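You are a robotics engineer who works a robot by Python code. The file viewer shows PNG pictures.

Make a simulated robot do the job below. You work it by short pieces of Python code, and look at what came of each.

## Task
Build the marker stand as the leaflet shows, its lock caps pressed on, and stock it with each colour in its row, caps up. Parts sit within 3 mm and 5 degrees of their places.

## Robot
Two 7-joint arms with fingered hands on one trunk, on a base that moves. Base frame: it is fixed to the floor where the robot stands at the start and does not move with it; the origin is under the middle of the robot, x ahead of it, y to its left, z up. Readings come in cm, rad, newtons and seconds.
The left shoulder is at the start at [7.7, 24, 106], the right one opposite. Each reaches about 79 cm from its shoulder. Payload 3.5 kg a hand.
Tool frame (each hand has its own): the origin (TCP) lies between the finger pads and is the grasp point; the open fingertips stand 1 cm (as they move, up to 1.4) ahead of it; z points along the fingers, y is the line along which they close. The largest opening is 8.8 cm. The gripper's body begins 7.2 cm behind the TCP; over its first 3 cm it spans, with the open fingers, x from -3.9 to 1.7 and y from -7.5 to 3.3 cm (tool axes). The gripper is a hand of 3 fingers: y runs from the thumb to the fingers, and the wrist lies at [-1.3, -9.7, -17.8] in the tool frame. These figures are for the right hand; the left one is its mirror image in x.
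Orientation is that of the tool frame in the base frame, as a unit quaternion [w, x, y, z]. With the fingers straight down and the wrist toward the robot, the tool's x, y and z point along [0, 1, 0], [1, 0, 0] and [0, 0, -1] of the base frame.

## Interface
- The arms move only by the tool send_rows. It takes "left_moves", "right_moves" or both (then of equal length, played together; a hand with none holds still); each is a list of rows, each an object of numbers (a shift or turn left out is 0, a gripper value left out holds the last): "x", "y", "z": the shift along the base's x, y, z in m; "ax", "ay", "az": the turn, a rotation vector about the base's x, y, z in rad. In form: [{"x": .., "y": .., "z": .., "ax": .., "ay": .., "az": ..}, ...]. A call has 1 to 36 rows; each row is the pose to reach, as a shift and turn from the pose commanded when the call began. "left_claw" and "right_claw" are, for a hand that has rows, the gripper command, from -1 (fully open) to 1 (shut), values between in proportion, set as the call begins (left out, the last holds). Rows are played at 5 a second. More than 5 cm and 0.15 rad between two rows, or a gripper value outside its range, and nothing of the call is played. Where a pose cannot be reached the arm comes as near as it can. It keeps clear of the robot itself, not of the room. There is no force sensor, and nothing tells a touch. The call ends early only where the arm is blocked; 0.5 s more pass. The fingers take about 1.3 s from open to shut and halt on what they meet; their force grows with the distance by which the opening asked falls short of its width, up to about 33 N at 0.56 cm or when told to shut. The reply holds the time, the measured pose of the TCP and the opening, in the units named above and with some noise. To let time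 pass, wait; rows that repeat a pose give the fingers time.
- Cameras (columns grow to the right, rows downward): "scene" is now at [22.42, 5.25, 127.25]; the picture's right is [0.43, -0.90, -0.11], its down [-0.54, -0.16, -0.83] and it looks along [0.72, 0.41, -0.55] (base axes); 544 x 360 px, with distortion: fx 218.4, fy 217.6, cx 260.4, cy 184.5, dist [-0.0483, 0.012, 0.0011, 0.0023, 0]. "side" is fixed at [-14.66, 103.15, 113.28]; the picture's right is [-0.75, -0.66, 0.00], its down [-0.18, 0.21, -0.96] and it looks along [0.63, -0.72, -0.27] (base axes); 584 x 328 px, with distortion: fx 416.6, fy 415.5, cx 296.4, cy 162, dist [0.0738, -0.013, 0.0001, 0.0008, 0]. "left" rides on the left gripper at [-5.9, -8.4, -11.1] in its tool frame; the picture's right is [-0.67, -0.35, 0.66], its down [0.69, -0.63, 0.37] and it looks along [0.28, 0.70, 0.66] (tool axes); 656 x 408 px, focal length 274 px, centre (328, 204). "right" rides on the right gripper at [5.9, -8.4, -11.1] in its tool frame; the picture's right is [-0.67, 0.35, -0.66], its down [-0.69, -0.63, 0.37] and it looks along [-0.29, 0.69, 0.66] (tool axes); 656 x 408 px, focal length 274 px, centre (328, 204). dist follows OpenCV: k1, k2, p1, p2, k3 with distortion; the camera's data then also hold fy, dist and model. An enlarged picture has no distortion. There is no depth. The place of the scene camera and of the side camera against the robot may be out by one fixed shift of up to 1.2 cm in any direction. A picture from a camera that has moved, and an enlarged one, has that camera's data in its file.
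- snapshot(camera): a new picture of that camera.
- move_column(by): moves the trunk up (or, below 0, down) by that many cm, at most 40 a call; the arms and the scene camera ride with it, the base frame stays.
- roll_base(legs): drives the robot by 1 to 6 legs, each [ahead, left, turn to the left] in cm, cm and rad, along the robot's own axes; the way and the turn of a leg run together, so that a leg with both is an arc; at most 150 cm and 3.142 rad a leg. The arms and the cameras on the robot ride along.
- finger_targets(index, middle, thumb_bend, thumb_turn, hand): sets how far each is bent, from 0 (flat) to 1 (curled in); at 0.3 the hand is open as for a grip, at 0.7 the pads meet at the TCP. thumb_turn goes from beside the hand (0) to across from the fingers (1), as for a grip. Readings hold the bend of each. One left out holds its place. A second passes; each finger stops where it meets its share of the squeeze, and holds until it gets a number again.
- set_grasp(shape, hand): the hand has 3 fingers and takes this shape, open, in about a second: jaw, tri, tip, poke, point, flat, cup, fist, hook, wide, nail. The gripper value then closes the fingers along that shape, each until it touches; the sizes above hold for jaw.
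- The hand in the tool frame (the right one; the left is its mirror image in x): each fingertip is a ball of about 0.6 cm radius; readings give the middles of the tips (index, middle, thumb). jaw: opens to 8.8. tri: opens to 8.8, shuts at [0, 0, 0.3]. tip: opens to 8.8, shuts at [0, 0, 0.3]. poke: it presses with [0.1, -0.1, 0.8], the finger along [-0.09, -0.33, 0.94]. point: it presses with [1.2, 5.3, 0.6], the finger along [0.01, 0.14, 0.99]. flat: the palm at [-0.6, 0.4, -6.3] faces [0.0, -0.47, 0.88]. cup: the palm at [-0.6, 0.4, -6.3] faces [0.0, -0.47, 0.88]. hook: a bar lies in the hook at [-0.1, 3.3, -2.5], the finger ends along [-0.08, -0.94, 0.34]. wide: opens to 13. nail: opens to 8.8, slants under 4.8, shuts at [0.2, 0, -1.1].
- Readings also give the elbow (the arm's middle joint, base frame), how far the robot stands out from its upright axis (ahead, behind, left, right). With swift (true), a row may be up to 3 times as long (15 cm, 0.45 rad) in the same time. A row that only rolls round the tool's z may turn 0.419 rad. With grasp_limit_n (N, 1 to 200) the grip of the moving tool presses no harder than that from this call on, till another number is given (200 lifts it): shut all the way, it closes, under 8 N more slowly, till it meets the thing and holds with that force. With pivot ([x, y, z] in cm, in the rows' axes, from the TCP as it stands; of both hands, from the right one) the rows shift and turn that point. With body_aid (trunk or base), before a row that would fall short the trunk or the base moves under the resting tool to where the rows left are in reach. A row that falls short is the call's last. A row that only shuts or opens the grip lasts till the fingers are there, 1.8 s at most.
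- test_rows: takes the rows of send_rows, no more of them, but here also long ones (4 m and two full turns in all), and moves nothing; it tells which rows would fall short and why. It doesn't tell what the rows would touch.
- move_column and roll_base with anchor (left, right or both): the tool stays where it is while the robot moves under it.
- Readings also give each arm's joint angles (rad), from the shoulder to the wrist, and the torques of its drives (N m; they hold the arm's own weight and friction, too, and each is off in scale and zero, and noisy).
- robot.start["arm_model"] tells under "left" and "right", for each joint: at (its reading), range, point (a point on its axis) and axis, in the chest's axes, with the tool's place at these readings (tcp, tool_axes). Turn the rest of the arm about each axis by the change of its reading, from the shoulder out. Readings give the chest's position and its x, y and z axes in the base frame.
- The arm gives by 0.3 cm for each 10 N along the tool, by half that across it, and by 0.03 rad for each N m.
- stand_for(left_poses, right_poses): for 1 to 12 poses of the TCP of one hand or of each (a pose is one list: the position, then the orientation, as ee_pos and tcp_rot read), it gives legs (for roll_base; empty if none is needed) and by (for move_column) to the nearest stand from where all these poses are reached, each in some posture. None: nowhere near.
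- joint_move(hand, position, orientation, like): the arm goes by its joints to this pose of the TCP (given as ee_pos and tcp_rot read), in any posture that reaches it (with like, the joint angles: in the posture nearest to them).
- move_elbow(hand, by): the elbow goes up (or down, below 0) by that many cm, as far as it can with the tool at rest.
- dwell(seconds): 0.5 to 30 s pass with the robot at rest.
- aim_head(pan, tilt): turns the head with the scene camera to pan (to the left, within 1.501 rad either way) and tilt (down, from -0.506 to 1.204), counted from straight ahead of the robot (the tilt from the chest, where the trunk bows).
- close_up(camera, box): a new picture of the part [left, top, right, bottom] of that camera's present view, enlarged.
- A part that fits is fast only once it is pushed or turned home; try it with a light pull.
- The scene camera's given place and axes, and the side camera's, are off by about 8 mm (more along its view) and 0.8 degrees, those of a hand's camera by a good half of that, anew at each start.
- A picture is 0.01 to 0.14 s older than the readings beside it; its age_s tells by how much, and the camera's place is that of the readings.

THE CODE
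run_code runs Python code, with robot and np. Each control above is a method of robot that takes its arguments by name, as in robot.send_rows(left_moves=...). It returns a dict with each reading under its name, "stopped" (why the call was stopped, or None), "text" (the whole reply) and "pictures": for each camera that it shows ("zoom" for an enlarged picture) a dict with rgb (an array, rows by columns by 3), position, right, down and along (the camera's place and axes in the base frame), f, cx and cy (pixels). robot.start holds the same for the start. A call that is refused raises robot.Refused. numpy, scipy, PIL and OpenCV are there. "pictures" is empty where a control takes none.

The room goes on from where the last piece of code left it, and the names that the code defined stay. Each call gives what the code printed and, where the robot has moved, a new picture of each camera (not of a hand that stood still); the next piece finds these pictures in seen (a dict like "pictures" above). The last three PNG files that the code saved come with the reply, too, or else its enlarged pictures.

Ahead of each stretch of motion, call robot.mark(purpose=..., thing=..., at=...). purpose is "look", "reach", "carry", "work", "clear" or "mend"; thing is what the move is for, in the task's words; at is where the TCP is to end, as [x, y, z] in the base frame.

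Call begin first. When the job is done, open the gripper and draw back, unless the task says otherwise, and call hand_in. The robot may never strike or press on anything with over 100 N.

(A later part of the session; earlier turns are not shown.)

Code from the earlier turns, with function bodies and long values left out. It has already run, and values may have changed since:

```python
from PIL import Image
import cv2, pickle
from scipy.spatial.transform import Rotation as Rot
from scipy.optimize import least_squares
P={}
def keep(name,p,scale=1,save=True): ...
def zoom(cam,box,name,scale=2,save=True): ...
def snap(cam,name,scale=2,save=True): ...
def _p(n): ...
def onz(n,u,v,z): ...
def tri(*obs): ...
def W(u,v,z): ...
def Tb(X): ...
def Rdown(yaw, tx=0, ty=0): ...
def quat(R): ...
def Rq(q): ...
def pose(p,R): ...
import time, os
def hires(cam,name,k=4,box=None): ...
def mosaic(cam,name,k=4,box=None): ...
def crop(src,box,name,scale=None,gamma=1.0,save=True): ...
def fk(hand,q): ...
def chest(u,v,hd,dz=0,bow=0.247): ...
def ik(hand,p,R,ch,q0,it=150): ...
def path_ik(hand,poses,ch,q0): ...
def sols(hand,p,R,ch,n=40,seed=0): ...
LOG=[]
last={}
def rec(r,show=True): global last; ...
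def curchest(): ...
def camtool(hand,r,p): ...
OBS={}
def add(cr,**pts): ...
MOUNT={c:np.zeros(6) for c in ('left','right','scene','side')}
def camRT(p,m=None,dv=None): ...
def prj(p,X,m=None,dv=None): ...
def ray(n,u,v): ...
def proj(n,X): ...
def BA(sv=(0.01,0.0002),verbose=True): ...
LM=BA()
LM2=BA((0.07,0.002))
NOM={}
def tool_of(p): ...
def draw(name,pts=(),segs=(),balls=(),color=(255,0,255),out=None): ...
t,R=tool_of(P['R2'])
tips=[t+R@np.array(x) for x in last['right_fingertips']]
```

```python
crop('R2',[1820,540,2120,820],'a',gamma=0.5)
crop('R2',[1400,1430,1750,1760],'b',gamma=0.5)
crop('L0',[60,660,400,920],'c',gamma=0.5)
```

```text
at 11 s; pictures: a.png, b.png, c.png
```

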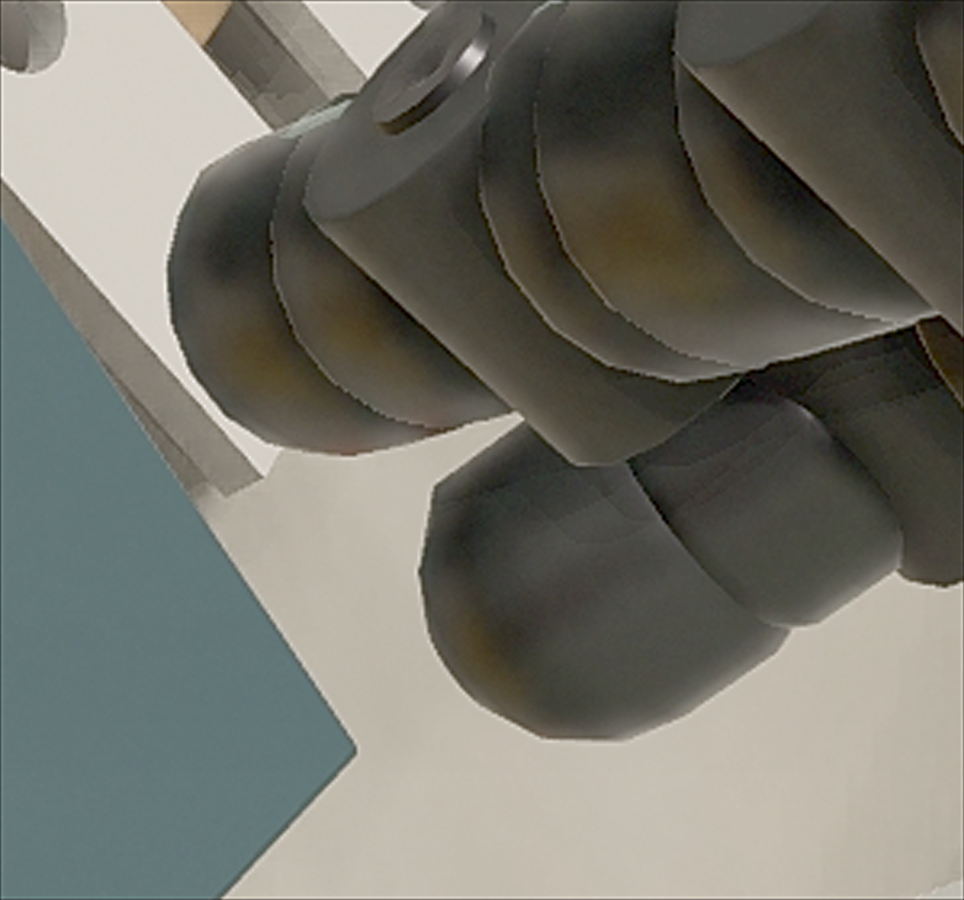

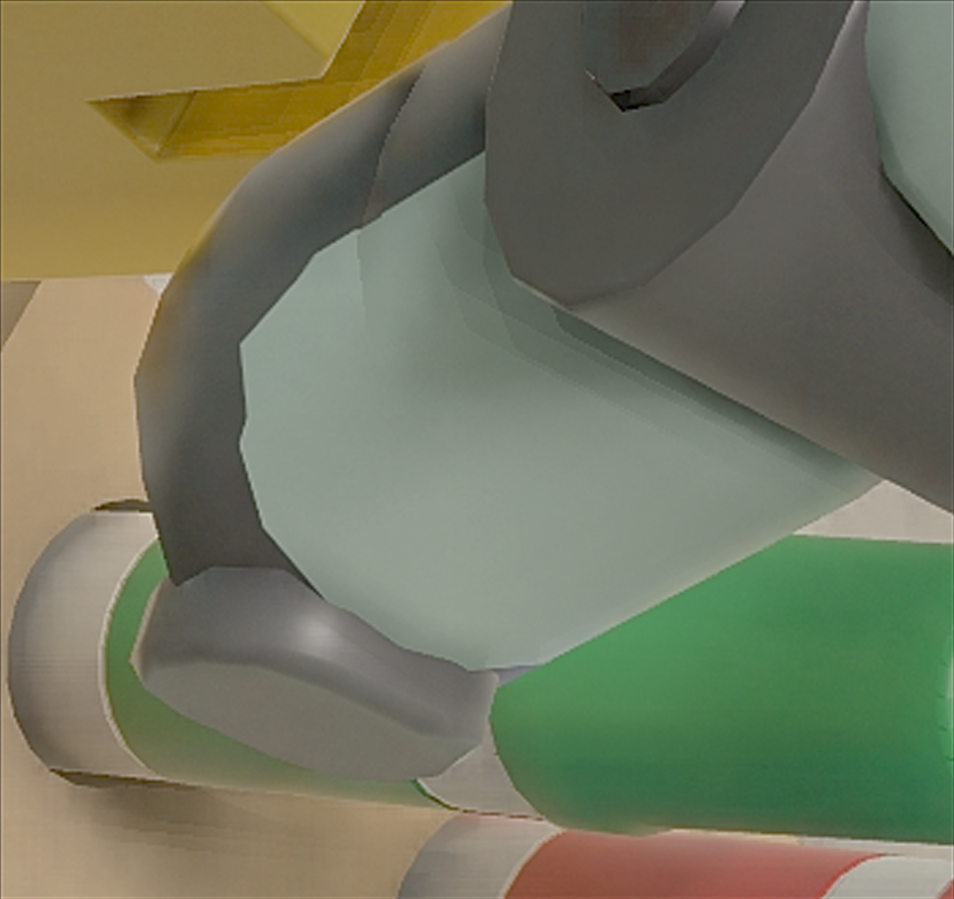

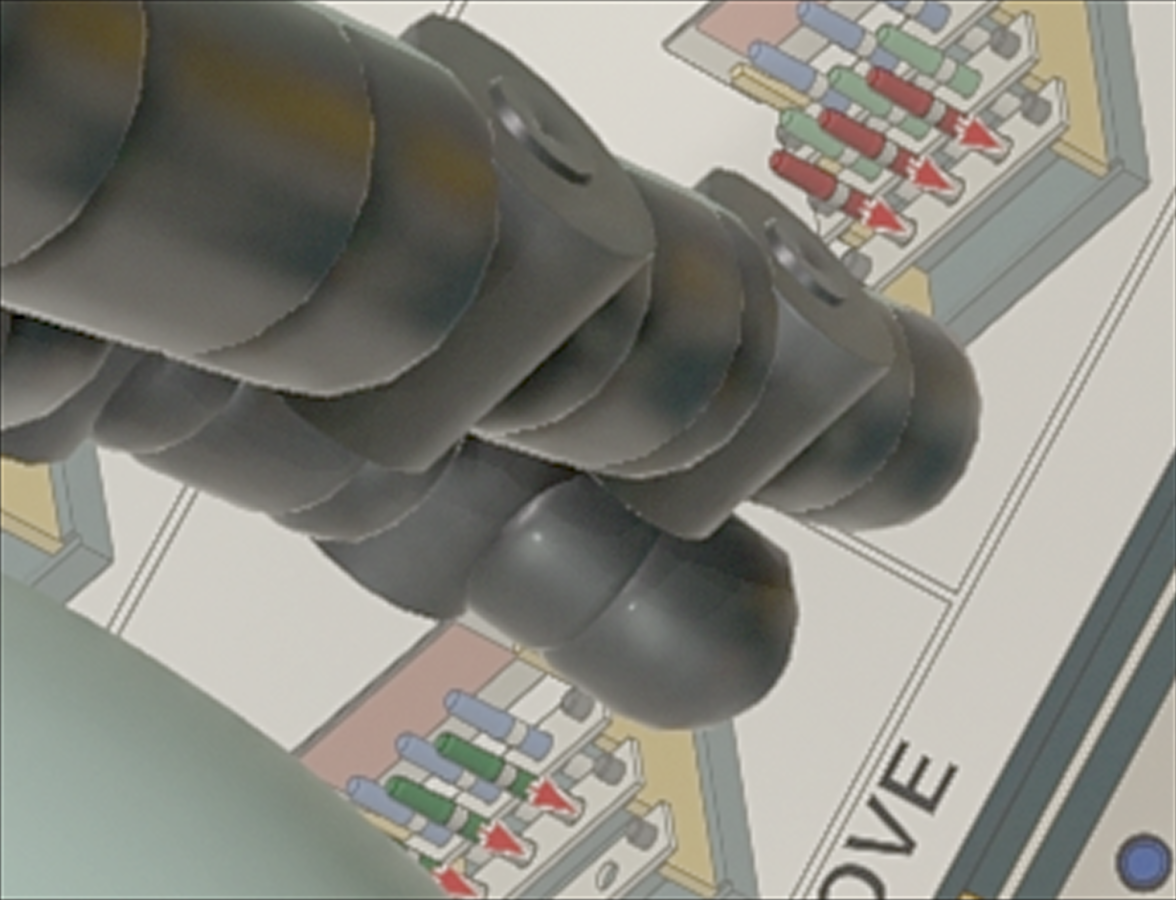

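```python
KNOWN=[]
def addk(cr,X,u,v,sig):
    q=P[cr]; KNOWN.append((q['src'],np.array(X),np.array([u/q['scale']+q['org'][0],v/q['scale']+q['org'][1]]),sig))
t,R=tool_of(P['R2']); tips=[t+R@np.array(x) for x in last['right_fingertips']]
addk('a',tips[0],333,291,4); addk('a',tips[1],587,576,4); addk('b',tips[2],388,425,8)
t,R=tool_of(P['L0']); tl=[t+R@np.array(x) for x in last['left_fingertips']]
addk('c',tl[0],862,410,3); addk('c',tl[1],679,611,3)
def BA(sv=(0.015,0.0003),verbose=True):
    names=sorted({k for _,k in OBS}); names=[k for k in names if sum(1 for (v,kk) in OBS if kk==k)>=2]
    views=sorted({v for v,_ in OBS}); cams=list(MOUNT)
    X0=np.array([tri(*[(v,*OBS[v,k]) for v in views if (v,k) in OBS])[0] for k in names])
    idx={v:[i for i,k in enumerate(names) if (v,k) in OBS] for v in views}
    uv={v:np.array([OBS[v,names[i]] for i in idx[v]]) for v in views}
    nv=len(views)
    def un(x): return x[:24].reshape(4,6),x[24:24+6*nv].reshape(nv,6),x[24+6*nv:].reshape(-1,3)
    def f(x):
        M,D,X=un(x); r=[]
        for j,v in enumerate(views):
            r.append(((prj(P[v],X[idx[v]],M[cams.index(P[v]['cam'])],D[j])-uv[v])/1.2).ravel())
        for v,Xk,u,sg in KNOWN: r.append((prj(P[v],Xk,M[cams.index(P[v]['cam'])],np.zeros(6))-u)/sg)
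        r.append((M/np.array([np.r_[[.5]*3,[.01]*3]]*2+[np.r_[[1.2]*3,[.015]*3]]*2)).ravel()); r.append((D/np.r_[[sv[0]]*3,[sv[1]]*3]).ravel())
        return np.concatenate(r)
    x0=np.r_[np.concatenate([MOUNT[c] for c in cams]),np.zeros(6*nv),X0.ravel()]
    s=least_squares(f,x0,loss='soft_l1',f_scale=2,x_scale='jac'); M,D,X=un(s.x)
    cov=np.linalg.inv(s.jac.T@s.jac); sd=np.sqrt(np.diag(cov))
    for i,c in enumerate(cams):
        MOUNT[c]=M[i].copy()
        if verbose: print(c,M[i,:3],np.degrees(M[i,3:]),'sd',sd[6*i:6*i+3],np.degrees(sd[6*i+3:6*i+6]))
    for j,v in enumerate(views):
        P[v]['dv']=D[j].copy()
        e=np.linalg.norm(prj(P[v],X[idx[v]])-uv[v],axis=1)
        if verbose: print(v,'rms',np.sqrt((e**2).mean()).round(2),[(names[idx[v][i]],float(round(e[i],1))) for i in np.where(e>3)[0]],D[j,:3],np.degrees(D[j,3:]))
    for v,Xk,u,sg in KNOWN: print('known',v,prj(P[v],Xk,dv=np.zeros(6))-u)
    print('cost',s.cost,len(s.fun)-len(s.x))
    return dict(zip(names,X))
LM=BA()
for k in LM: print(k,LM[k],end='; ')
```

```text
left [-0.19 -0.09 -0.13] [-0.32 -0.08 -0.25] sd [0.05 0.04 0.05] [0.09 0.06 0.04]
right [-0.6   0.07  0.5 ] [-0.   -0.2   0.06] sd [0.03 0.03 0.04] [0.05 0.05 0.05]
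scene [ 1.   -0.41  2.48] [-0.53 -0.77  0.09] sd [0.15 0.13 0.07] [0.12 0.12 0.06]
side [-0.11  0.7  -0.1 ] [-0.49 -0.16 -0.47] sd [0.13 0.12 0.11] [0.07 0.08 0.11]
C2 rms 1.08 [] [ 0. -0. -0.] [0. 0. 0.]
L0 rms 1.46 [('TFL', 3.0), ('mR2', 3.5)] [ 0.03 -0.    0.01] [-0.   -0.02  0.01]
L1 rms 0.78 [] [-0.02  0.    0.  ] [ 0.    0.02 -0.01]
R0 rms 1.48 [] [-0.02  0.01  0.01] [0.02 0.01 0.  ]
R1 rms 1.09 [] [ 0.01 -0.01 -0.02] [-0.01 -0.01 -0.01]
R2 rms 1.28 [('MFL', 3.2)] [ 0.   -0.   -0.01] [0.   0.   0.01]
S0 rms 1.14 [('TRR', 4.3)] [-0.  0. -0.] [0. 0. 0.]
known R2 [ 6.53 -2.77]
known R2 [-1.26 -5.95]
known R2 [11.42 -7.38]
known L0 [7.96 2.68]
known L0 [ 8.81 -1.7 ]
cost 108.91756974485233 255
LFL [27.8  46.51 80.41]; LFR [31.42 31.12 80.22]; MFL [32.22 47.56 82.29]; MFR [35.85 32.13 82.27]; TFL [36.61 48.52 84.32]; TFR [40.2  33.18 84.26]; TRL [43.34 50.16 84.28]; TRR [46.97 34.71 84.21]; cap0 [39.14 25.15 79.09]; cap1 [67.86 35.11 78.74]; cap2 [74.43 38.56 78.39]; cap3 [80.36 34.33 78.54]; cap4 [75.55 29.49 79.07]; fB1 [59.71 50.28 83.37]; fB3 [61.2  47.07 83.3 ]; fR1 [58.11 49.58 80.32]; fR3 [59.57 46.36 80.29]; h1a [22.74 50.63 79.69]; h1b [26.38 52.29 79.7 ]; h1c [30.49 54.14 79.71]; h1d [34.58 56.01 79.72]; h1e [38.21 57.67 79.77]; h2a [20.26 56.11 79.72]; h2b [23.91 57.73 79.72]; h2c [27.99 59.6  79.73]; h2d [32.09 61.47 79.75]; h2e [35.73 63.13 79.75]; h3a [17.76 61.53 79.72]; h3b [21.41 63.18 79.73]; h3c [25.51 65.06 79.74]; h3d [29.59 66.94 79.76]; h3e [33.23 68.59 79.78]; mB1 [62.25 31.26 91.02]; mB2 [56.66 24.31 91.  ]; mB3 [61.82 22.36 91.06]; mG1 [54.9  27.97 91.08]; mG2 [60.23 25.98 91.08]; mG3 [65.52 24.01 91.02]; mR1 [58.58 29.63 91.05]; mR2 [63.88 27.65 91.06]; mR3 [58.25 20.69 91.02]; pA1 [37.58 19.35 85.53]; pA2 [41.69 21.24 87.58]; pA3 [45.75 23.1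  89.64]; pB1 [40.03 13.91 85.61]; pB2 [44.18 15.78 87.56]; pB3 [48.27 17.65 89.6 ]; sc1 [39.99 17.16 78.45]; sc2 [49.5  21.51 78.41];
at 11 s; pictures: none, as the robot has not moved
```

```python
from scipy.ndimage import map_coordinates, gaussian_filter
def box_edges(b):
    x0,x1,y0,y1,z0,z1=b; E=[]
    for y in (y0,y1):
        for z in (z0,z1): E.append([(x0,y,z),(x1,y,z)])
    for x in (x0,x1):
        for z in (z0,z1): E.append([(x,y0,z),(x,y1,z)])
        for y in (y0,y1): E.append([(x,y,z0),(x,y,z1)])
    return E
def prism_edges(prof,y0,y1):
    E=[]; n=len(prof)
    for i in range(n):
        a,b=prof[i],prof[(i+1)%n]
        for y in (y0,y1): E.append([(a[0],y,a[1]),(b[0],y,b[1])])
        E.append([(a[0],y0,a[1]),(a[0],y1,a[1])])
    return E
def circ_edges(c,r,n=24):
    a=np.linspace(0,2*np.pi,n+1); r=r/np.cos(np.pi/n)*0.998
    p=np.stack([c[0]+r*np.cos(a),c[1]+r*np.sin(a),np.full(n+1,c[2])],1); return [[p[i],p[i+1]] for i in range(n)]
def m_base(d):
    yi,yo,yr,xo,xr,hp,hr=d['yi'],d['yo'],d['yr'],d['xo'],d['xr'],d['hp'],d['hr']
    prof=[(-d['xi'],hp),(-d['xi'],d['h1']),(d['x1'],d['h1']),(d['x1'],d['h2']),(d['x2'],d['h2']),(d['x2'],d['h3']),(d['xi'],d['h3']),(d['xi'],hp)]
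    E=prism_edges(prof,-yi,yi)
    for s in (-1,1):
        E+=[[(-xo,s*yo,hr),(xo,s*yo,hr)],[(-xo,s*yo,hp),(xo,s*yo,hp)],[(-xr,s*yr,hr),(xr,s*yr,hr)],[(s*xo,-yo,hr),(s*xo,yo,hr)],[(s*xr,-yr,hr),(s*xr,yr,hr)]]
        E+=[[(s*xr,t*yr,0),(s*xr,t*yr,hr)] for t in (-1,1)]
    B=[(-xr,xr,-yr,yr,0,hp),(-d['xi'],d['x1'],-yi,yi,0,d['h1']),(d['x1'],d['x2'],-yi,yi,0,d['h2']),(d['x2'],d['xi'],-yi,yi,0,d['h3']),
       (-xr,xr,yo,yr,0,hr),(-xr,xr,-yr,-yo,0,hr),(-xr,-xo,-yr,yr,0,hr),(xo,xr,-yr,yr,0,hr)]
    return np.array(E,float),np.array(B,float)
def m_panel(d):
    L,t=d['L'],d['t']/2; a=[-L,d['x1'],d['x2'],d['x3'],L]; h=[d['h1'],d['h2'],d['h3'],d['h4']]
    prof=[(-L,0),(-L,h[0]),(a[1],h[0]),(a[1],h[1]),(a[2],h[1]),(a[2],h[2]),(a[3],h[2]),(a[3],h[3]),(d['xs']-d['ws']/2,h[3]),(d['xs']-d['ws']/2,d['hs']),(d['xs']+d['ws']/2,d['hs']),(d['xs']+d['ws']/2,h[3]),(L,h[3]),(L,0)]
    B=[(a[i],a[i+1],-t,t,0,h[i]) for i in range(3)]+[(a[3],L,-t,t,0,d['hs']),(a[3],d['xs']-d['ws']/2,-t,t,0,h[3]),(d['xs']+d['ws']/2,L,-t,t,0,h[3])]
    B+=[(x-.3,x+.3,-.3,.3,0,hh+1.3) for x,hh in zip((-5.75,-1.25,3.25),h)]
    return np.array(prism_edges(prof,-t,t),float),np.array(B,float)
def m_shelf(d):
    b=(-d['w']/2,d['w']/2,-d['L']/2,d['L']/2,-d['t'],0); E=box_edges(b)
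    for y in (-d['p'],d['p']): E+=circ_edges((0,y,0),d['r1'],12)
    for y in (-d['q'],0,d['q']): E+=circ_edges((0,y,0),d['r2'],16)
    return np.array(E,float),np.array([b])
MOD={'base':m_base,'panel':m_panel,'shelf':m_shelf}
DIM={'base':dict(yi=7.9,yo=9.1,yr=9.95,xi=8.0,xo=8.1,xr=8.95,hp=1.0,hr=2.4,x1=-3.5,x2=1.0,h1=2.3,h2=4.3,h3=6.3),
     'panel':dict(L=8.0,t=1.1,x1=-3.5,x2=1.0,x3=5.5,h1=6.0,h2=8.0,h3=10.0,h4=15.0,xs=6.75,ws=.55,hs=12.8),
     'shelf':dict(w=4.0,L=20.0,t=0.6,p=8.5,q=4.5,r1=.42,r2=1.0)}
OBJ={}
def setobj(n,kind,p,yaw=0,R=None): OBJ[n]=dict(kind=kind,p=np.array(p,float),R=Rot.from_euler('z',yaw,degrees=True).as_matrix() if R is None else np.array(R))
def eul(R): return Rot.from_matrix(R).as_euler('ZYX',degrees=True)
def oW(n,X): o=OBJ[n]; return np.asarray(X,float)@o['R'].T+o['p']
def oL(n,X): o=OBJ[n]; return (np.asarray(X,float)-o['p'])@o['R']
def occluded(X,o,names,eps=0.04):
    occ=np.zeros(len(X),bool)
    for n in names:
        B=MOD[OBJ[n]['kind']](DIM[OBJ[n]['kind']])[1]; A=oL(n,X); D=oL(n,o)-A; D[np.abs(D)<1e-9]=1e-9
        for b in B:
            lo=b[0::2]+eps; hi=b[1::2]-eps
            t0=(lo-A)/D; t1=(hi-A)/D; tn=np.minimum(t0,t1).max(1); tf=np.maximum(t0,t1).min(1)
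            occ|=(tf>np.maximum(tn,0))&(tn<1)
    return occ
def samples(n,view,step=0.25,others=None,keepf=None):
    E=MOD[OBJ[n]['kind']](DIM[OBJ[n]['kind']])[0]; I=[];Tt=[]
    for i,(a,b) in enumerate(E):
        L=np.linalg.norm(b-a); m=min(0.15,L*.45); k=max(1,int((L-2*m)/step))
        for t in (m+(np.arange(k)+.5)/k*(L-2*m))/max(L,1e-6): I.append(i);Tt.append(t)
    I=np.array(I);Tt=np.array(Tt); Xl=E[I,0]+(E[I,1]-E[I,0])*Tt[:,None]; X=oW(n,Xl)
    p=_p(view); o,Rc=camRT(p); uv=prj(p,X); H,Wd=p['rgb'].shape[:2]
    ok=((X-o)@Rc[:,2]>1)&(uv[:,0]>12)&(uv[:,0]<Wd-12)&(uv[:,1]>12)&(uv[:,1]<H-12)&~occluded(X,o,others if others is not None else list(OBJ))
    if keepf is not None: ok&=keepf(n,view,Xl,uv)
    return I[ok],Tt[ok]
def pts_of(E,I,Tt,R,p,dt=0): return (E[I,0]+(E[I,1]-E[I,0])*(Tt[:,None]+dt))@R.T+p
def smooth(p):
    if 'sm' not in p or p['sm'].shape!=p['rgb'].shape: p['sm']=gaussian_filter(np.sqrt(p['rgb'].astype(np.float32)*255),(0.8,0.8,0))
    return p['sm']
def search(p,uv,tg,w,thr=3.0):
    sm=smooth(p); nr=np.stack([-tg[:,1],tg[:,0]],1); s=np.arange(-w-1,w+1.01,.5)
    prof=0
    for a in (-2,0,2):
        Q=uv[:,None]+nr[:,None]*s[None,:,None]+tg[:,None]*a-0.5
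        prof=prof+np.stack([map_coordinates(sm[...,c],[Q[...,1],Q[...,0]],order=1,mode='nearest') for c in range(3)],-1)/3
    g=np.linalg.norm(prof[:,2:]-prof[:,:-2],axis=2); s=s[1:-1]
    pk=np.zeros_like(g,bool); pk[:,1:-1]=(g[:,1:-1]>=g[:,2:])&(g[:,1:-1]>=g[:,:-2])
    sc=np.where(pk,np.sqrt(g)*np.exp(-0.5*(s/(0.8*w))**2),0); j=np.clip(sc.argmax(1),1,len(s)-2); k=np.arange(len(uv))
    a,b,c=g[k,j-1],g[k,j],g[k,j+1]; den=a-2*b+c; off=s[j]+0.25*np.where(den<-1e-6,(a-c)/np.where(den<-1e-6,den,-1),0)
    return uv+nr*off[:,None],nr,(b>thr)&(sc.max(1)>0)
def fit(pairs,free,dims=(),mounts=(),ws=(12,6,3,3),keepf=None,others=None,dvs=(),verbose=True,step=0.25,prior=None):
    # pairs: [(obj,view)], free: {obj:'xyzabc'} (a,b,c turns about base x,y,z), dims: [(kind,key)]
    for w in ws:
        data=[]
        for n,v in pairs:
            I,Tt=samples(n,v,step,others,keepf)
            if len(I)==0: continue
            o=OBJ[n]; E=MOD[o['kind']](DIM[o['kind']])[0]; p=P[v]
            uv=prj(p,pts_of(E,I,Tt,o['R'],o['p'])); tg=prj(p,pts_of(E,I,Tt,o['R'],o['p'],1e-3))-uv; tg/=np.linalg.norm(tg,axis=1,keepdims=True)+1e-12
            m,nr,ok=search(p,uv,tg,w); data.append((n,v,I[ok],Tt[ok],m[ok],nr[ok]))
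        var=[('o',n,c) for n,s in free.items() for c in s]+[('d',k,key) for k,key in dims]+[('m',c,i) for c in mounts for i in range(6)]+[('v',v,i) for v in dvs for i in range(6)]
        def state(x):
            po={n:np.zeros(6) for n in OBJ}; dm={k:dict(d) for k,d in DIM.items()}; mo={c:m.copy() for c,m in MOUNT.items()}; dv={v:P[v].get('dv',np.zeros(6)).copy() for v in {d[1] for d in data}|set(dvs)}
            for xi,(t,a,b) in zip(x,var):
                if t=='o': po[a]['xyzabc'.index(b)]=xi*(0.1 if b in 'abc' else 1)
                elif t=='d': dm[a][b]+=xi
                elif t=='m': mo[a][b]+=xi*(0.03 if b>2 else 1)
                else: dv[a][b]+=xi*(0.03 if b>2 else 1)
            return po,dm,mo,dv
        def f(x,parts=False):
            po,dm,mo,dv=state(x); Es={k:MOD[k](dm[k])[0] for k in {OBJ[d[0]]['kind'] for d in data}}; r=[]
            for n,v,I,Tt,m,nr in data:
                o=OBJ[n]; X=pts_of(Es[o['kind']],I,Tt,Rot.from_rotvec(po[n][3:]).as_matrix()@o['R'],o['p']+po[n][:3])
                r.append(((prj(P[v],X,mo[P[v]['cam']],dv[v])-m)*nr).sum(1))
            if parts: return r
            r.append(x*1.0)
            for v in dvs: r+=[dv[v]/np.r_[[.02]*3,[.0004]*3]/2]*12
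            if mounts:
                for v,Xk,u,sg in KNOWN: r+=[(prj(P[v],Xk,mo[P[v]['cam']],np.zeros(6))-u)/sg/2]*8
            return np.concatenate(r)
        s=least_squares(f,np.zeros(len(var)),loss='cauchy',f_scale=max(1.0,w/4),max_nfev=15)
        rr=f(s.x,True); po,dm,mo,dv=state(s.x)
        for n in free: OBJ[n]['p']=OBJ[n]['p']+po[n][:3]; OBJ[n]['R']=Rot.from_rotvec(po[n][3:]).as_matrix()@OBJ[n]['R']
        for k in dm: DIM[k].update(dm[k])
        for c in mounts: MOUNT[c]=mo[c]
        for v in dvs: P[v]['dv']=dv[v]
    if verbose:
        print(' '.join(f'{d[0]}/{d[1]}:{len(r)},{np.median(np.abs(r)):.2f}' for d,r in zip(data,rr) if len(r)))
        for n in free: print(n,OBJ[n]['p'],'yaw,pitch,roll',eul(OBJ[n]['R']))
        for k in {k for k,_ in dims}: print(k,{a:round(float(b),2) for a,b in DIM[k].items()})
        for c in mounts: print(c,MOUNT[c][:3],np.degrees(MOUNT[c][3:]))
        for v in dvs: print(v,P[v]['dv'][:3],np.degrees(P[v]['dv'][3:]))
def show(src,objs,name,box=None,gamma=0.7,margin=40,others=None,step=0.15):
    pts=[]
    for n in objs:
        I,Tt=samples(n,src,step,others); o=OBJ[n]; pts.append(pts_of(MOD[o['kind']](DIM[o['kind']])[0],I,Tt,o['R'],o['p']))
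    pts=np.concatenate(pts)
    if box is None: uv=prj(P[src],pts); box=np.r_[uv.min(0)-margin,uv.max(0)+margin]
    q=crop(src,box,name,gamma=gamma,save=False); im=np.ascontiguousarray(q['shown'].copy())
    for u in proj(q,pts): cv2.circle(im,(int((u[0]-.5)*16),int((u[1]-.5)*16)),14,(255,0,255),-1,cv2.LINE_AA,4)
    Image.fromarray(im).save(name+'.png')
TZ=77.95
c=(LM['LFL']+LM['LFR']+LM['TRL']+LM['TRR'])/4; setobj('base','base',[c[0],c[1],TZ],13.1)
for n in 'AB':
    d=LM[f'p{n}3']-LM[f'p{n}1']; yaw=np.degrees(np.arctan2(d[1],d[0])); d[2]=0; d/=np.linalg.norm(d)
    c=LM[f'p{n}2']+1.25*d; setobj(n,'panel',[c[0],c[1],TZ+.3],yaw); print(n,yaw)
for i in '123':
    d=LM[f'h{i}e']-LM[f'h{i}a']; setobj('s'+i,'shelf',LM[f'h{i}c'],np.degrees(np.arctan2(d[1],d[0]))-90)
show('R1',['base'],'a'); show('R2',['A','B'],'b'); show('S0',list(OBJ),'c')
```

```text
A 24.67322766305594
B 24.425213523166573
at 11 s; pictures: a.png, b.png, c.png
```

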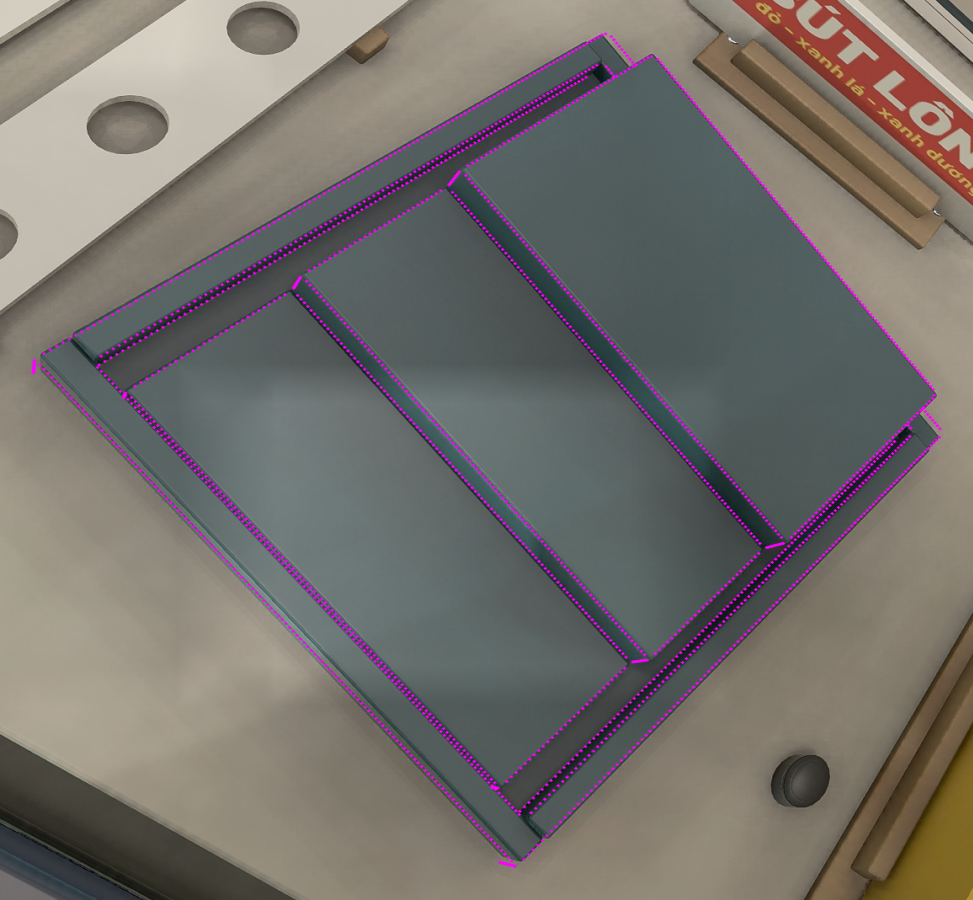

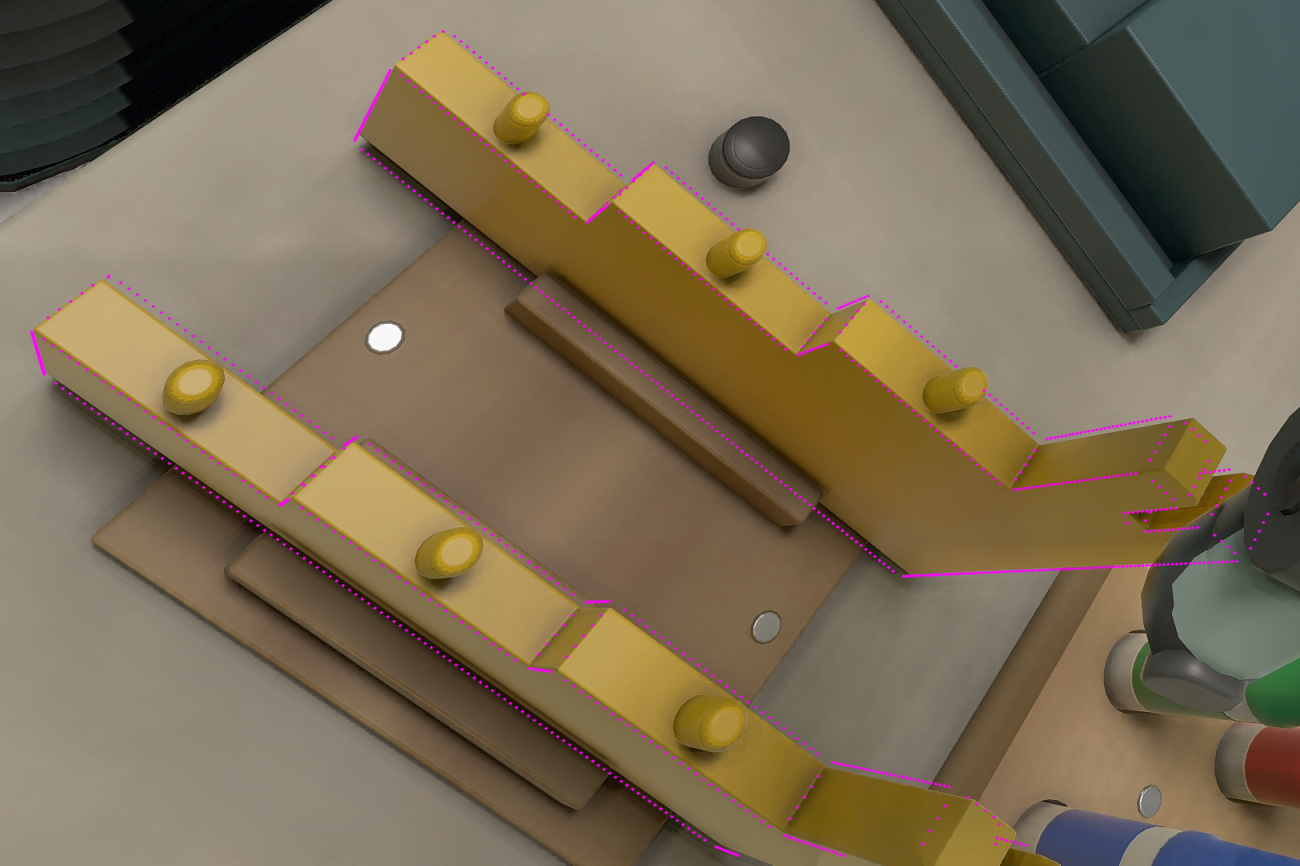

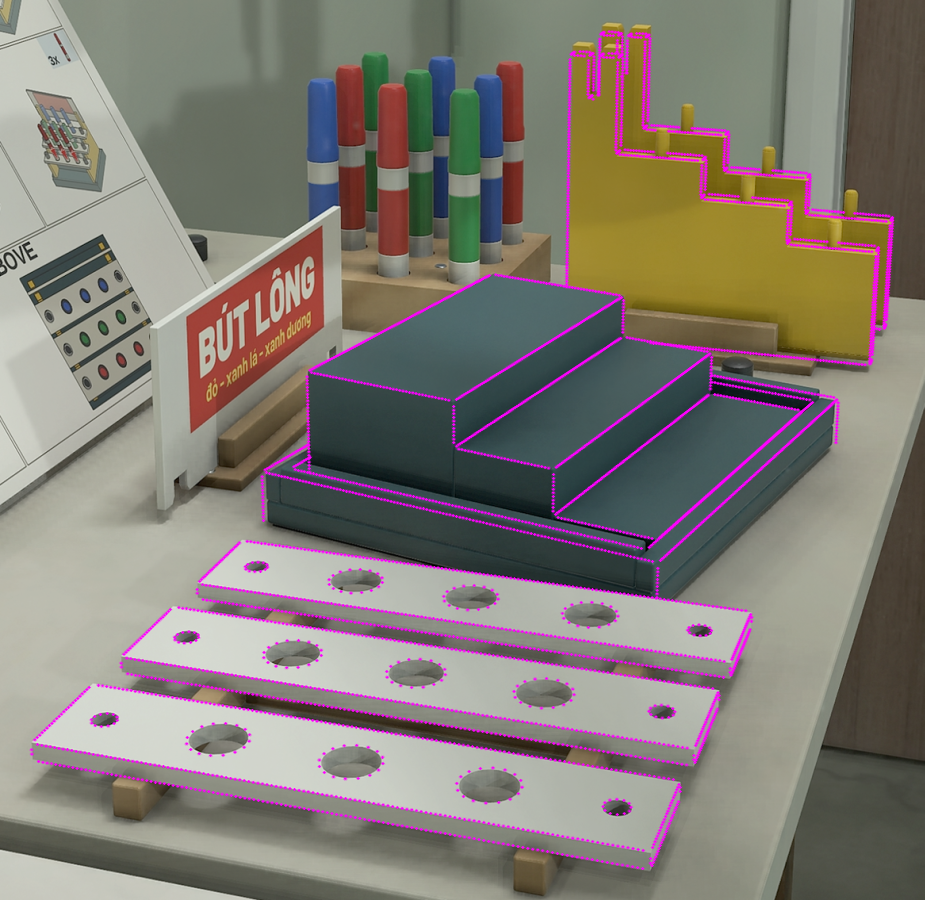

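```python
def m_base(d):
    yi,yo,yr,xo,xr,hp,hr,hs=d['yi'],d['yo'],d['yr'],d['xo'],d['xr'],d['hp'],d['hr'],d['hs']
    prof=[(-d['xi'],hp),(-d['xi'],d['h1']),(d['x1'],d['h1']),(d['x1'],d['h2']),(d['x2'],d['h2']),(d['x2'],d['h3']),(d['xi'],d['h3']),(d['xi'],hp)]
    E=prism_edges(prof,-yi,yi)
    for s in (-1,1):
        E+=[[(-xo,s*yo,hs),(xo,s*yo,hs)],[(-xo,s*yo,hp),(xo,s*yo,hp)],[(-xo,s*yr,hs),(xo,s*yr,hs)],[(s*xo,-yo,hr),(s*xo,yo,hr)],[(s*xr,-yr,hr),(s*xr,yr,hr)]]
        E+=[[(s*xr,t*yr,0),(s*xr,t*yr,hr)] for t in (-1,1)]
    B=[(-xr,xr,-yr,yr,0,hp),(-d['xi'],d['x1'],-yi,yi,0,d['h1']),(d['x1'],d['x2'],-yi,yi,0,d['h2']),(d['x2'],d['xi'],-yi,yi,0,d['h3']),
       (-xo,xo,yo,yr,0,hs),(-xo,xo,-yr,-yo,0,hs),(-xr,-xo,-yr,yr,0,hr),(xo,xr,-yr,yr,0,hr)]
    return np.array(E,float),np.array(B,float)
MOD['base']=m_base; DIM['base'].update(hs=2.6,xr=8.85); DIM['panel'].update(t=1.0,h4=15.5); DIM['shelf'].update(r2=.93)
def kf(n,v,Xl,uv):
    if OBJ[n]['kind']=='panel': return (Xl[:,2]>0.3)|(np.abs(Xl[:,0])>5.6)
    return np.ones(len(Xl),bool)
VI=['L0','L1','R0','R1','R2','S0','C2']
pairs=[(n,v) for n in OBJ for v in VI if not (n in 'AB' and v=='R1')]
free={n:'xyzc' for n in OBJ}; free['A']=free['B']='xyzabc'
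dims=[('base',k) for k in DIM['base'] if k!='h3']+[('panel',k) for k in DIM['panel']]+[('shelf',k) for k in DIM['shelf']]
t0=time.time(); fit(pairs,free,dims,ws=(8,5),keepf=kf,step=.4)
fit(pairs,free,dims,mounts=list(MOUNT),dvs=VI,ws=(4,3),keepf=kf,step=.4); print(time.time()-t0)
show('R2',['base'],'a'); show('L0',['base'],'b',gamma=.6); show('R2',['A'],'c')
```

```text
base/L0:563,0.84 base/L1:105,0.77 base/R0:102,2.56 base/R1:703,0.76 base/R2:562,0.57 base/S0:542,0.46 base/C2:651,0.54 A/L0:147,1.03 A/R0:204,2.02 A/R2:176,0.78 A/S0:191,1.43 A/C2:200,0.33 B/L0:126,0.82 B/R0:204,1.59 B/R2:138,0.49 B/S0:156,1.55 B/C2:189,0.45 s1/L0:70,1.09 s1/L1:153,0.30 s1/R1:237,0.17 s1/R2:227,0.17 s1/S0:248,0.45 s1/C2:249,0.33 s2/L0:7,1.67 s2/L1:211,0.48 s2/R1:180,0.19 s2/R2:236,0.18 s2/S0:247,0.46 s2/C2:249,0.29 s3/L1:299,0.38 s3/R1:124,0.40 s3/R2:240,0.20 s3/S0:249,0.51 s3/C2:249,0.31
base [37.37 40.63 77.95] yaw,pitch,roll [13.08  0.    0.  ]
A [42.82 21.77 78.49] yaw,pitch,roll [24.5  -0.02  0.07]
B [45.3  16.28 78.45] yaw,pitch,roll [24.49  0.17  0.03]
s1 [30.48 54.15 79.72] yaw,pitch,roll [-65.48   0.     0.  ]
s2 [27.99 59.61 79.73] yaw,pitch,roll [-65.52   0.     0.  ]
s3 [25.5  65.07 79.75] yaw,pitch,roll [-65.49   0.     0.  ]
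base {'yi': 7.93, 'yo': 9.09, 'yr': 9.99, 'xi': 8.0, 'xo': 8.11, 'xr': 8.8, 'hp': 1.1, 'hr': 2.29, 'x1': -3.49, 'x2': 0.96, 'h1': 2.22, 'h2': 4.28, 'h3': 6.3, 'hs': 2.7}
shelf {'w': 4.01, 'L': 20.03, 't': 0.6, 'p': 8.51, 'q': 4.51, 'r1': 0.43, 'r2': 0.93}
panel {'L': 8.02, 't': 0.98, 'x1': -3.49, 'x2': 1.03, 'x3': 5.55, 'h1': 5.62, 'h2': 7.61, 'h3': 9.62, 'h4': 15.21, 'xs': 6.78, 'ws': 0.5, 'hs': 12.72}
base/L0:549,0.37 base/L1:105,0.40 base/R0:101,0.21 base/R1:701,0.40 base/R2:559,0.33 base/S0:543,0.40 base/C2:651,0.44 A/L0:146,0.31 A/R0:201,0.28 A/R2:172,0.20 A/S0:190,0.30 A/C2:197,0.19 B/L0:126,0.28 B/R0:201,0.23 B/R2:135,0.34 B/S0:155,0.24 B/C2:186,0.19 s1/L0:68,0.14 s1/L1:152,0.08 s1/R1:236,0.14 s1/R2:223,0.11 s1/S0:249,0.07 s1/C2:249,0.09 s2/L0:7,0.13 s2/L1:211,0.08 s2/R1:180,0.13 s2/R2:234,0.10 s2/S0:248,0.07 s2/C2:249,0.08 s3/L1:299,0.17 s3/R1:124,0.14 s3/R2:240,0.10 s3/S0:249,0.08 s3/C2:249,0.06
base [37.36 40.62 77.95] yaw,pitch,roll [13.25  0.    0.  ]
A [42.83 21.76 78.72] yaw,pitch,roll [24.65 -0.02  0.06]
B [45.34 16.28 78.71] yaw,pitch,roll [24.65  0.02  0.01]
s1 [30.44 54.14 79.66] yaw,pitch,roll [-65.33   0.     0.  ]
s2 [27.93 59.61 79.67] yaw,pitch,roll [-65.33   0.     0.  ]
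s3 [25.41 65.08 79.67] yaw,pitch,roll [-65.33   0.     0.  ]
base {'yi': 7.95, 'yo': 9.09, 'yr': 10.0, 'xi': 8.01, 'xo': 8.12, 'xr': 8.8, 'hp': 1.12, 'hr': 2.29, 'x1': -3.5, 'x2': 0.95, 'h1': 2.23, 'h2': 4.28, 'h3': 6.3, 'hs': 2.69}
shelf {'w': 4.02, 'L': 20.08, 't': 0.6, 'p': 8.53, 'q': 4.52, 'r1': 0.43, 'r2': 0.93}
panel {'L': 8.01, 't': 0.99, 'x1': -3.49, 'x2': 1.02, 'x3': 5.55, 'h1': 5.41, 'h2': 7.42, 'h3': 9.42, 'h4': 15.04, 'xs': 6.77, 'ws': 0.51, 'hs': 12.54}
left [-0.14 -0.   -0.22] [-0.16 -0.25 -0.46]
right [-0.59  0.04  0.46] [ 0.04 -0.21 -0.06]
scene [ 1.03 -0.12  2.37] [-0.26 -0.79 -0.14]
side [ 0.02  0.65 -0.41] [-0.52 -0.27 -0.7 ]
L0 [ 0.   -0.    0.01] [-0.01 -0.    0.01]
L1 [-0.3   0.01 -0.  ] [ 0.01  0.01 -0.  ]
R0 [-0.    0.01  0.03] [ 0.05 -0.01 -0.03]
R1 [ 0.01 -0.01 -0.01] [-0.02 -0.    0.05]
R2 [ 0.   -0.01 -0.07] [-0.   -0.01 -0.  ]
S0 [-0.  0. -0.] [-0. -0.  0.]
C2 [-0. -0.  0.] [-0. -0.  0.]
30.557264804840088
at 11 s; pictures: a.png, b.png, c.png
```

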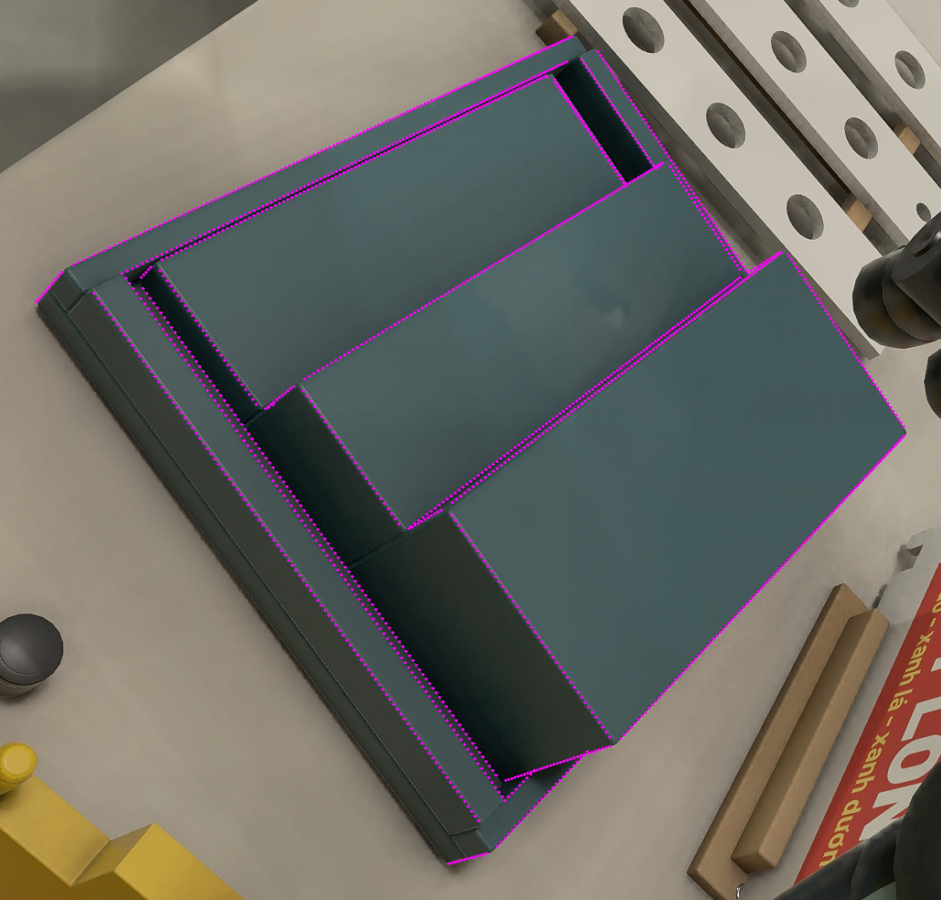

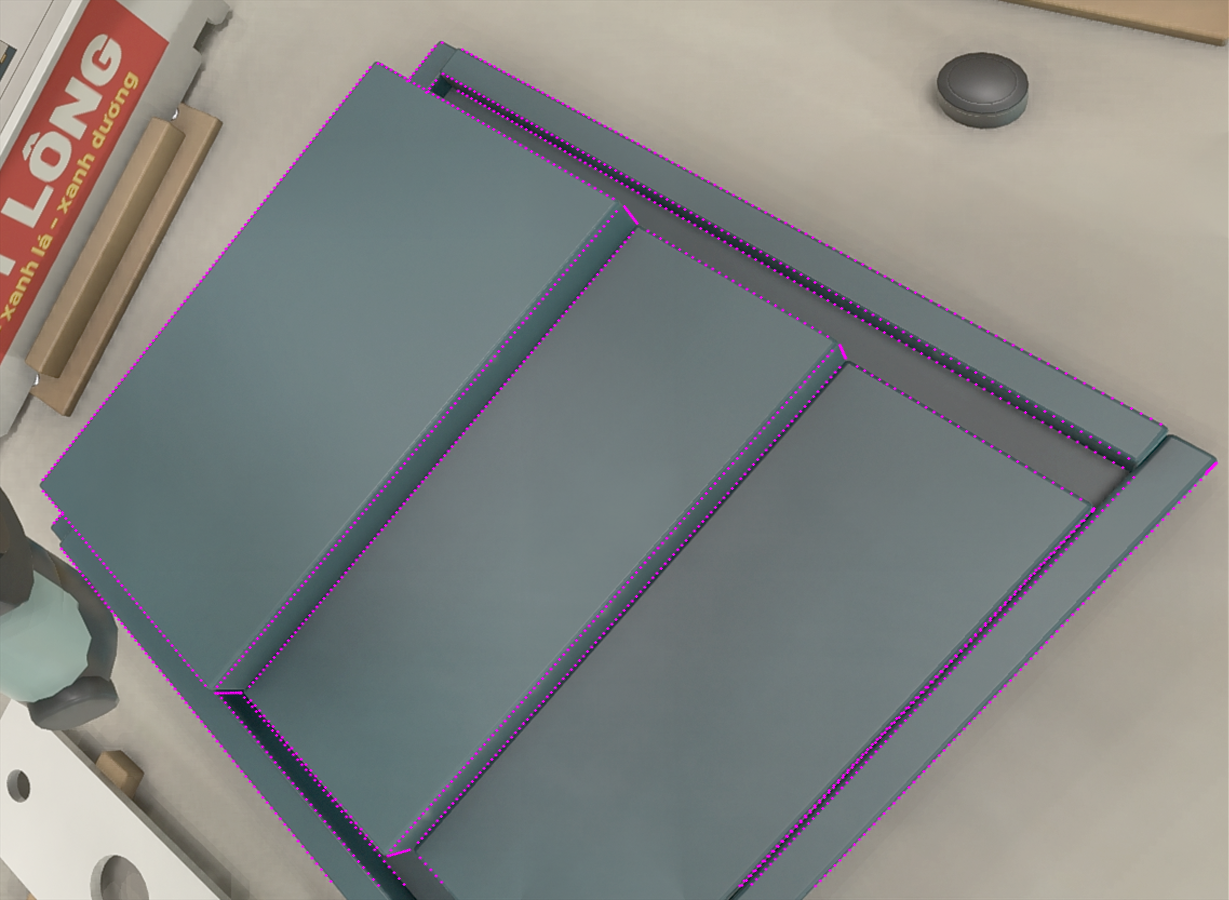

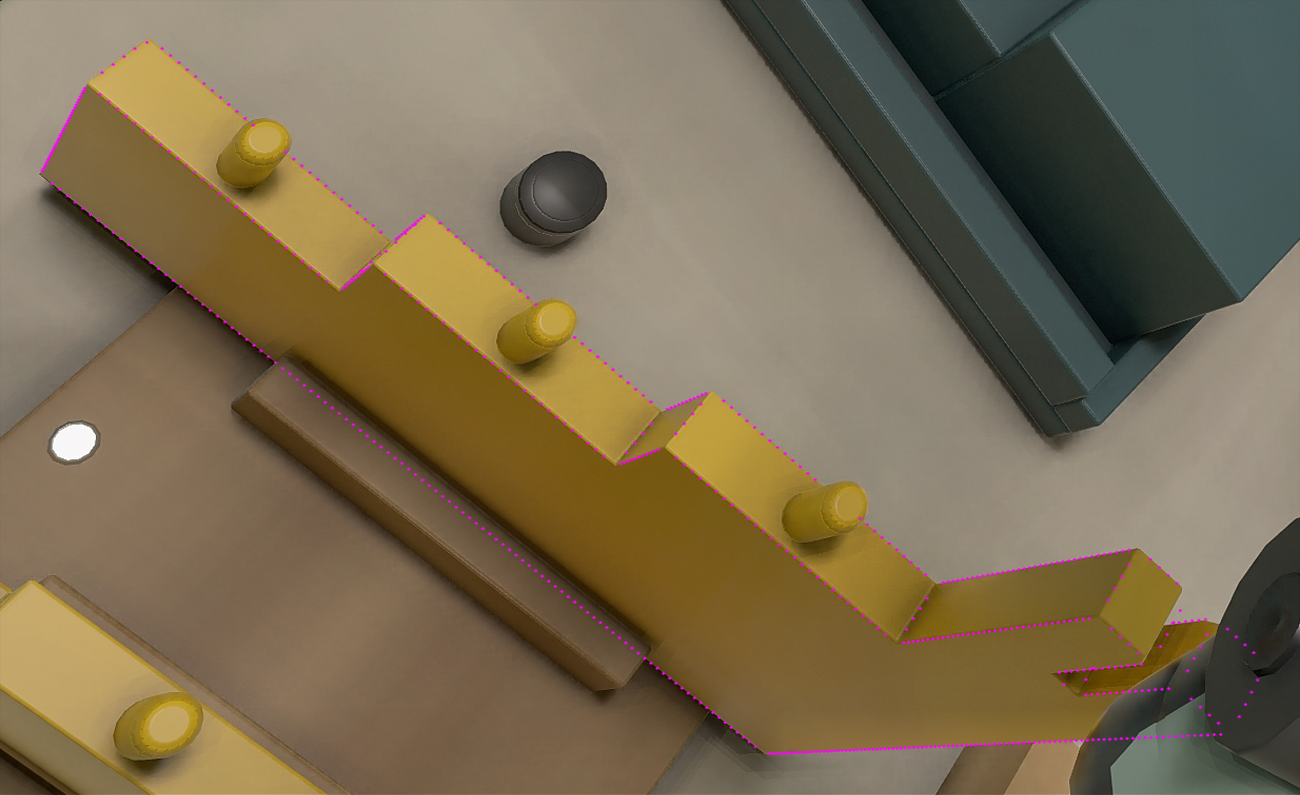

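```python
DIM['shelf'].update(w=4,L=20,t=.6,p=8.5,q=4.5); DIM['panel'].update(L=8,x1=-3.5,x2=1,x3=5.5,h1=5.4,h2=7.4,h3=9.4,h4=15,t=1.0,xs=6.75,ws=.5,hs=12.5)
for v in VI: P[v]['dv']=np.zeros(6)
dims=[('base',k) for k in DIM['base'] if k!='h3']+[('shelf','r1'),('shelf','r2')]
fit(pairs,free,dims,mounts=list(MOUNT),ws=(10,6,4,3),keepf=kf,step=.4)
uv=prj(P['S0'],oW('A',[-7,0,0])); crop('S0',[uv[0]-120,uv[1]-70,uv[0]+70,uv[1]+40],'a',gamma=.7)
uv=prj(P['R0'],oW('A',[-8,0,0])); crop('R0',[uv[0]-80,uv[1]-90,uv[0]+330,uv[1]+110],'b',gamma=.7)
```

```text
base/L0:534,0.47 base/L1:106,0.72 base/R0:68,1.17 base/R1:704,0.45 base/R2:546,0.50 base/S0:545,0.47 base/C2:654,0.42 A/L0:148,0.54 A/R0:200,0.48 A/R2:172,0.63 A/S0:191,0.39 A/C2:198,0.28 B/L0:125,0.72 B/R0:201,0.49 B/R2:133,0.36 B/S0:152,0.51 B/C2:185,0.37 s1/L0:68,0.50 s1/L1:152,0.35 s1/R1:237,0.24 s1/R2:222,0.29 s1/S0:249,0.11 s1/C2:249,0.23 s2/L0:7,0.70 s2/L1:211,0.25 s2/R1:180,0.20 s2/R2:235,0.30 s2/S0:248,0.13 s2/C2:248,0.19 s3/L1:299,0.42 s3/R1:124,0.13 s3/R2:239,0.21 s3/S0:247,0.08 s3/C2:248,0.16
base [37.35 40.61 77.96] yaw,pitch,roll [13.19  0.    0.  ]
A [42.8  21.75 78.7 ] yaw,pitch,roll [24.65  0.06 -0.  ]
B [45.32 16.27 78.63] yaw,pitch,roll [24.67  0.26  0.03]
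s1 [30.44 54.11 79.75] yaw,pitch,roll [-65.34   0.     0.  ]
s2 [27.94 59.55 79.77] yaw,pitch,roll [-65.32   0.     0.  ]
s3 [25.44 65.   79.78] yaw,pitch,roll [-65.35   0.     0.  ]
base {'yi': 7.94, 'yo': 9.09, 'yr': 10.0, 'xi': 8.01, 'xo': 8.11, 'xr': 8.79, 'hp': 1.11, 'hr': 2.33, 'x1': -3.5, 'x2': 0.96, 'h1': 2.27, 'h2': 4.3, 'h3': 6.3, 'hs': 2.7}
shelf {'w': 4.0, 'L': 20.0, 't': 0.6, 'p': 8.5, 'q': 4.5, 'r1': 0.43, 'r2': 0.93}
left [-0.23 -0.4   0.01] [-0.67  0.1  -0.08]
right [-0.7   0.03  0.46] [ 0.01 -0.11 -0.1 ]
scene [ 0.95 -0.05  2.41] [-0.21 -0.73 -0.07]
side [ 0.02  0.39 -0.14] [-0.69 -0.25 -0.67]
at 11 s; pictures: a.png, b.png
```

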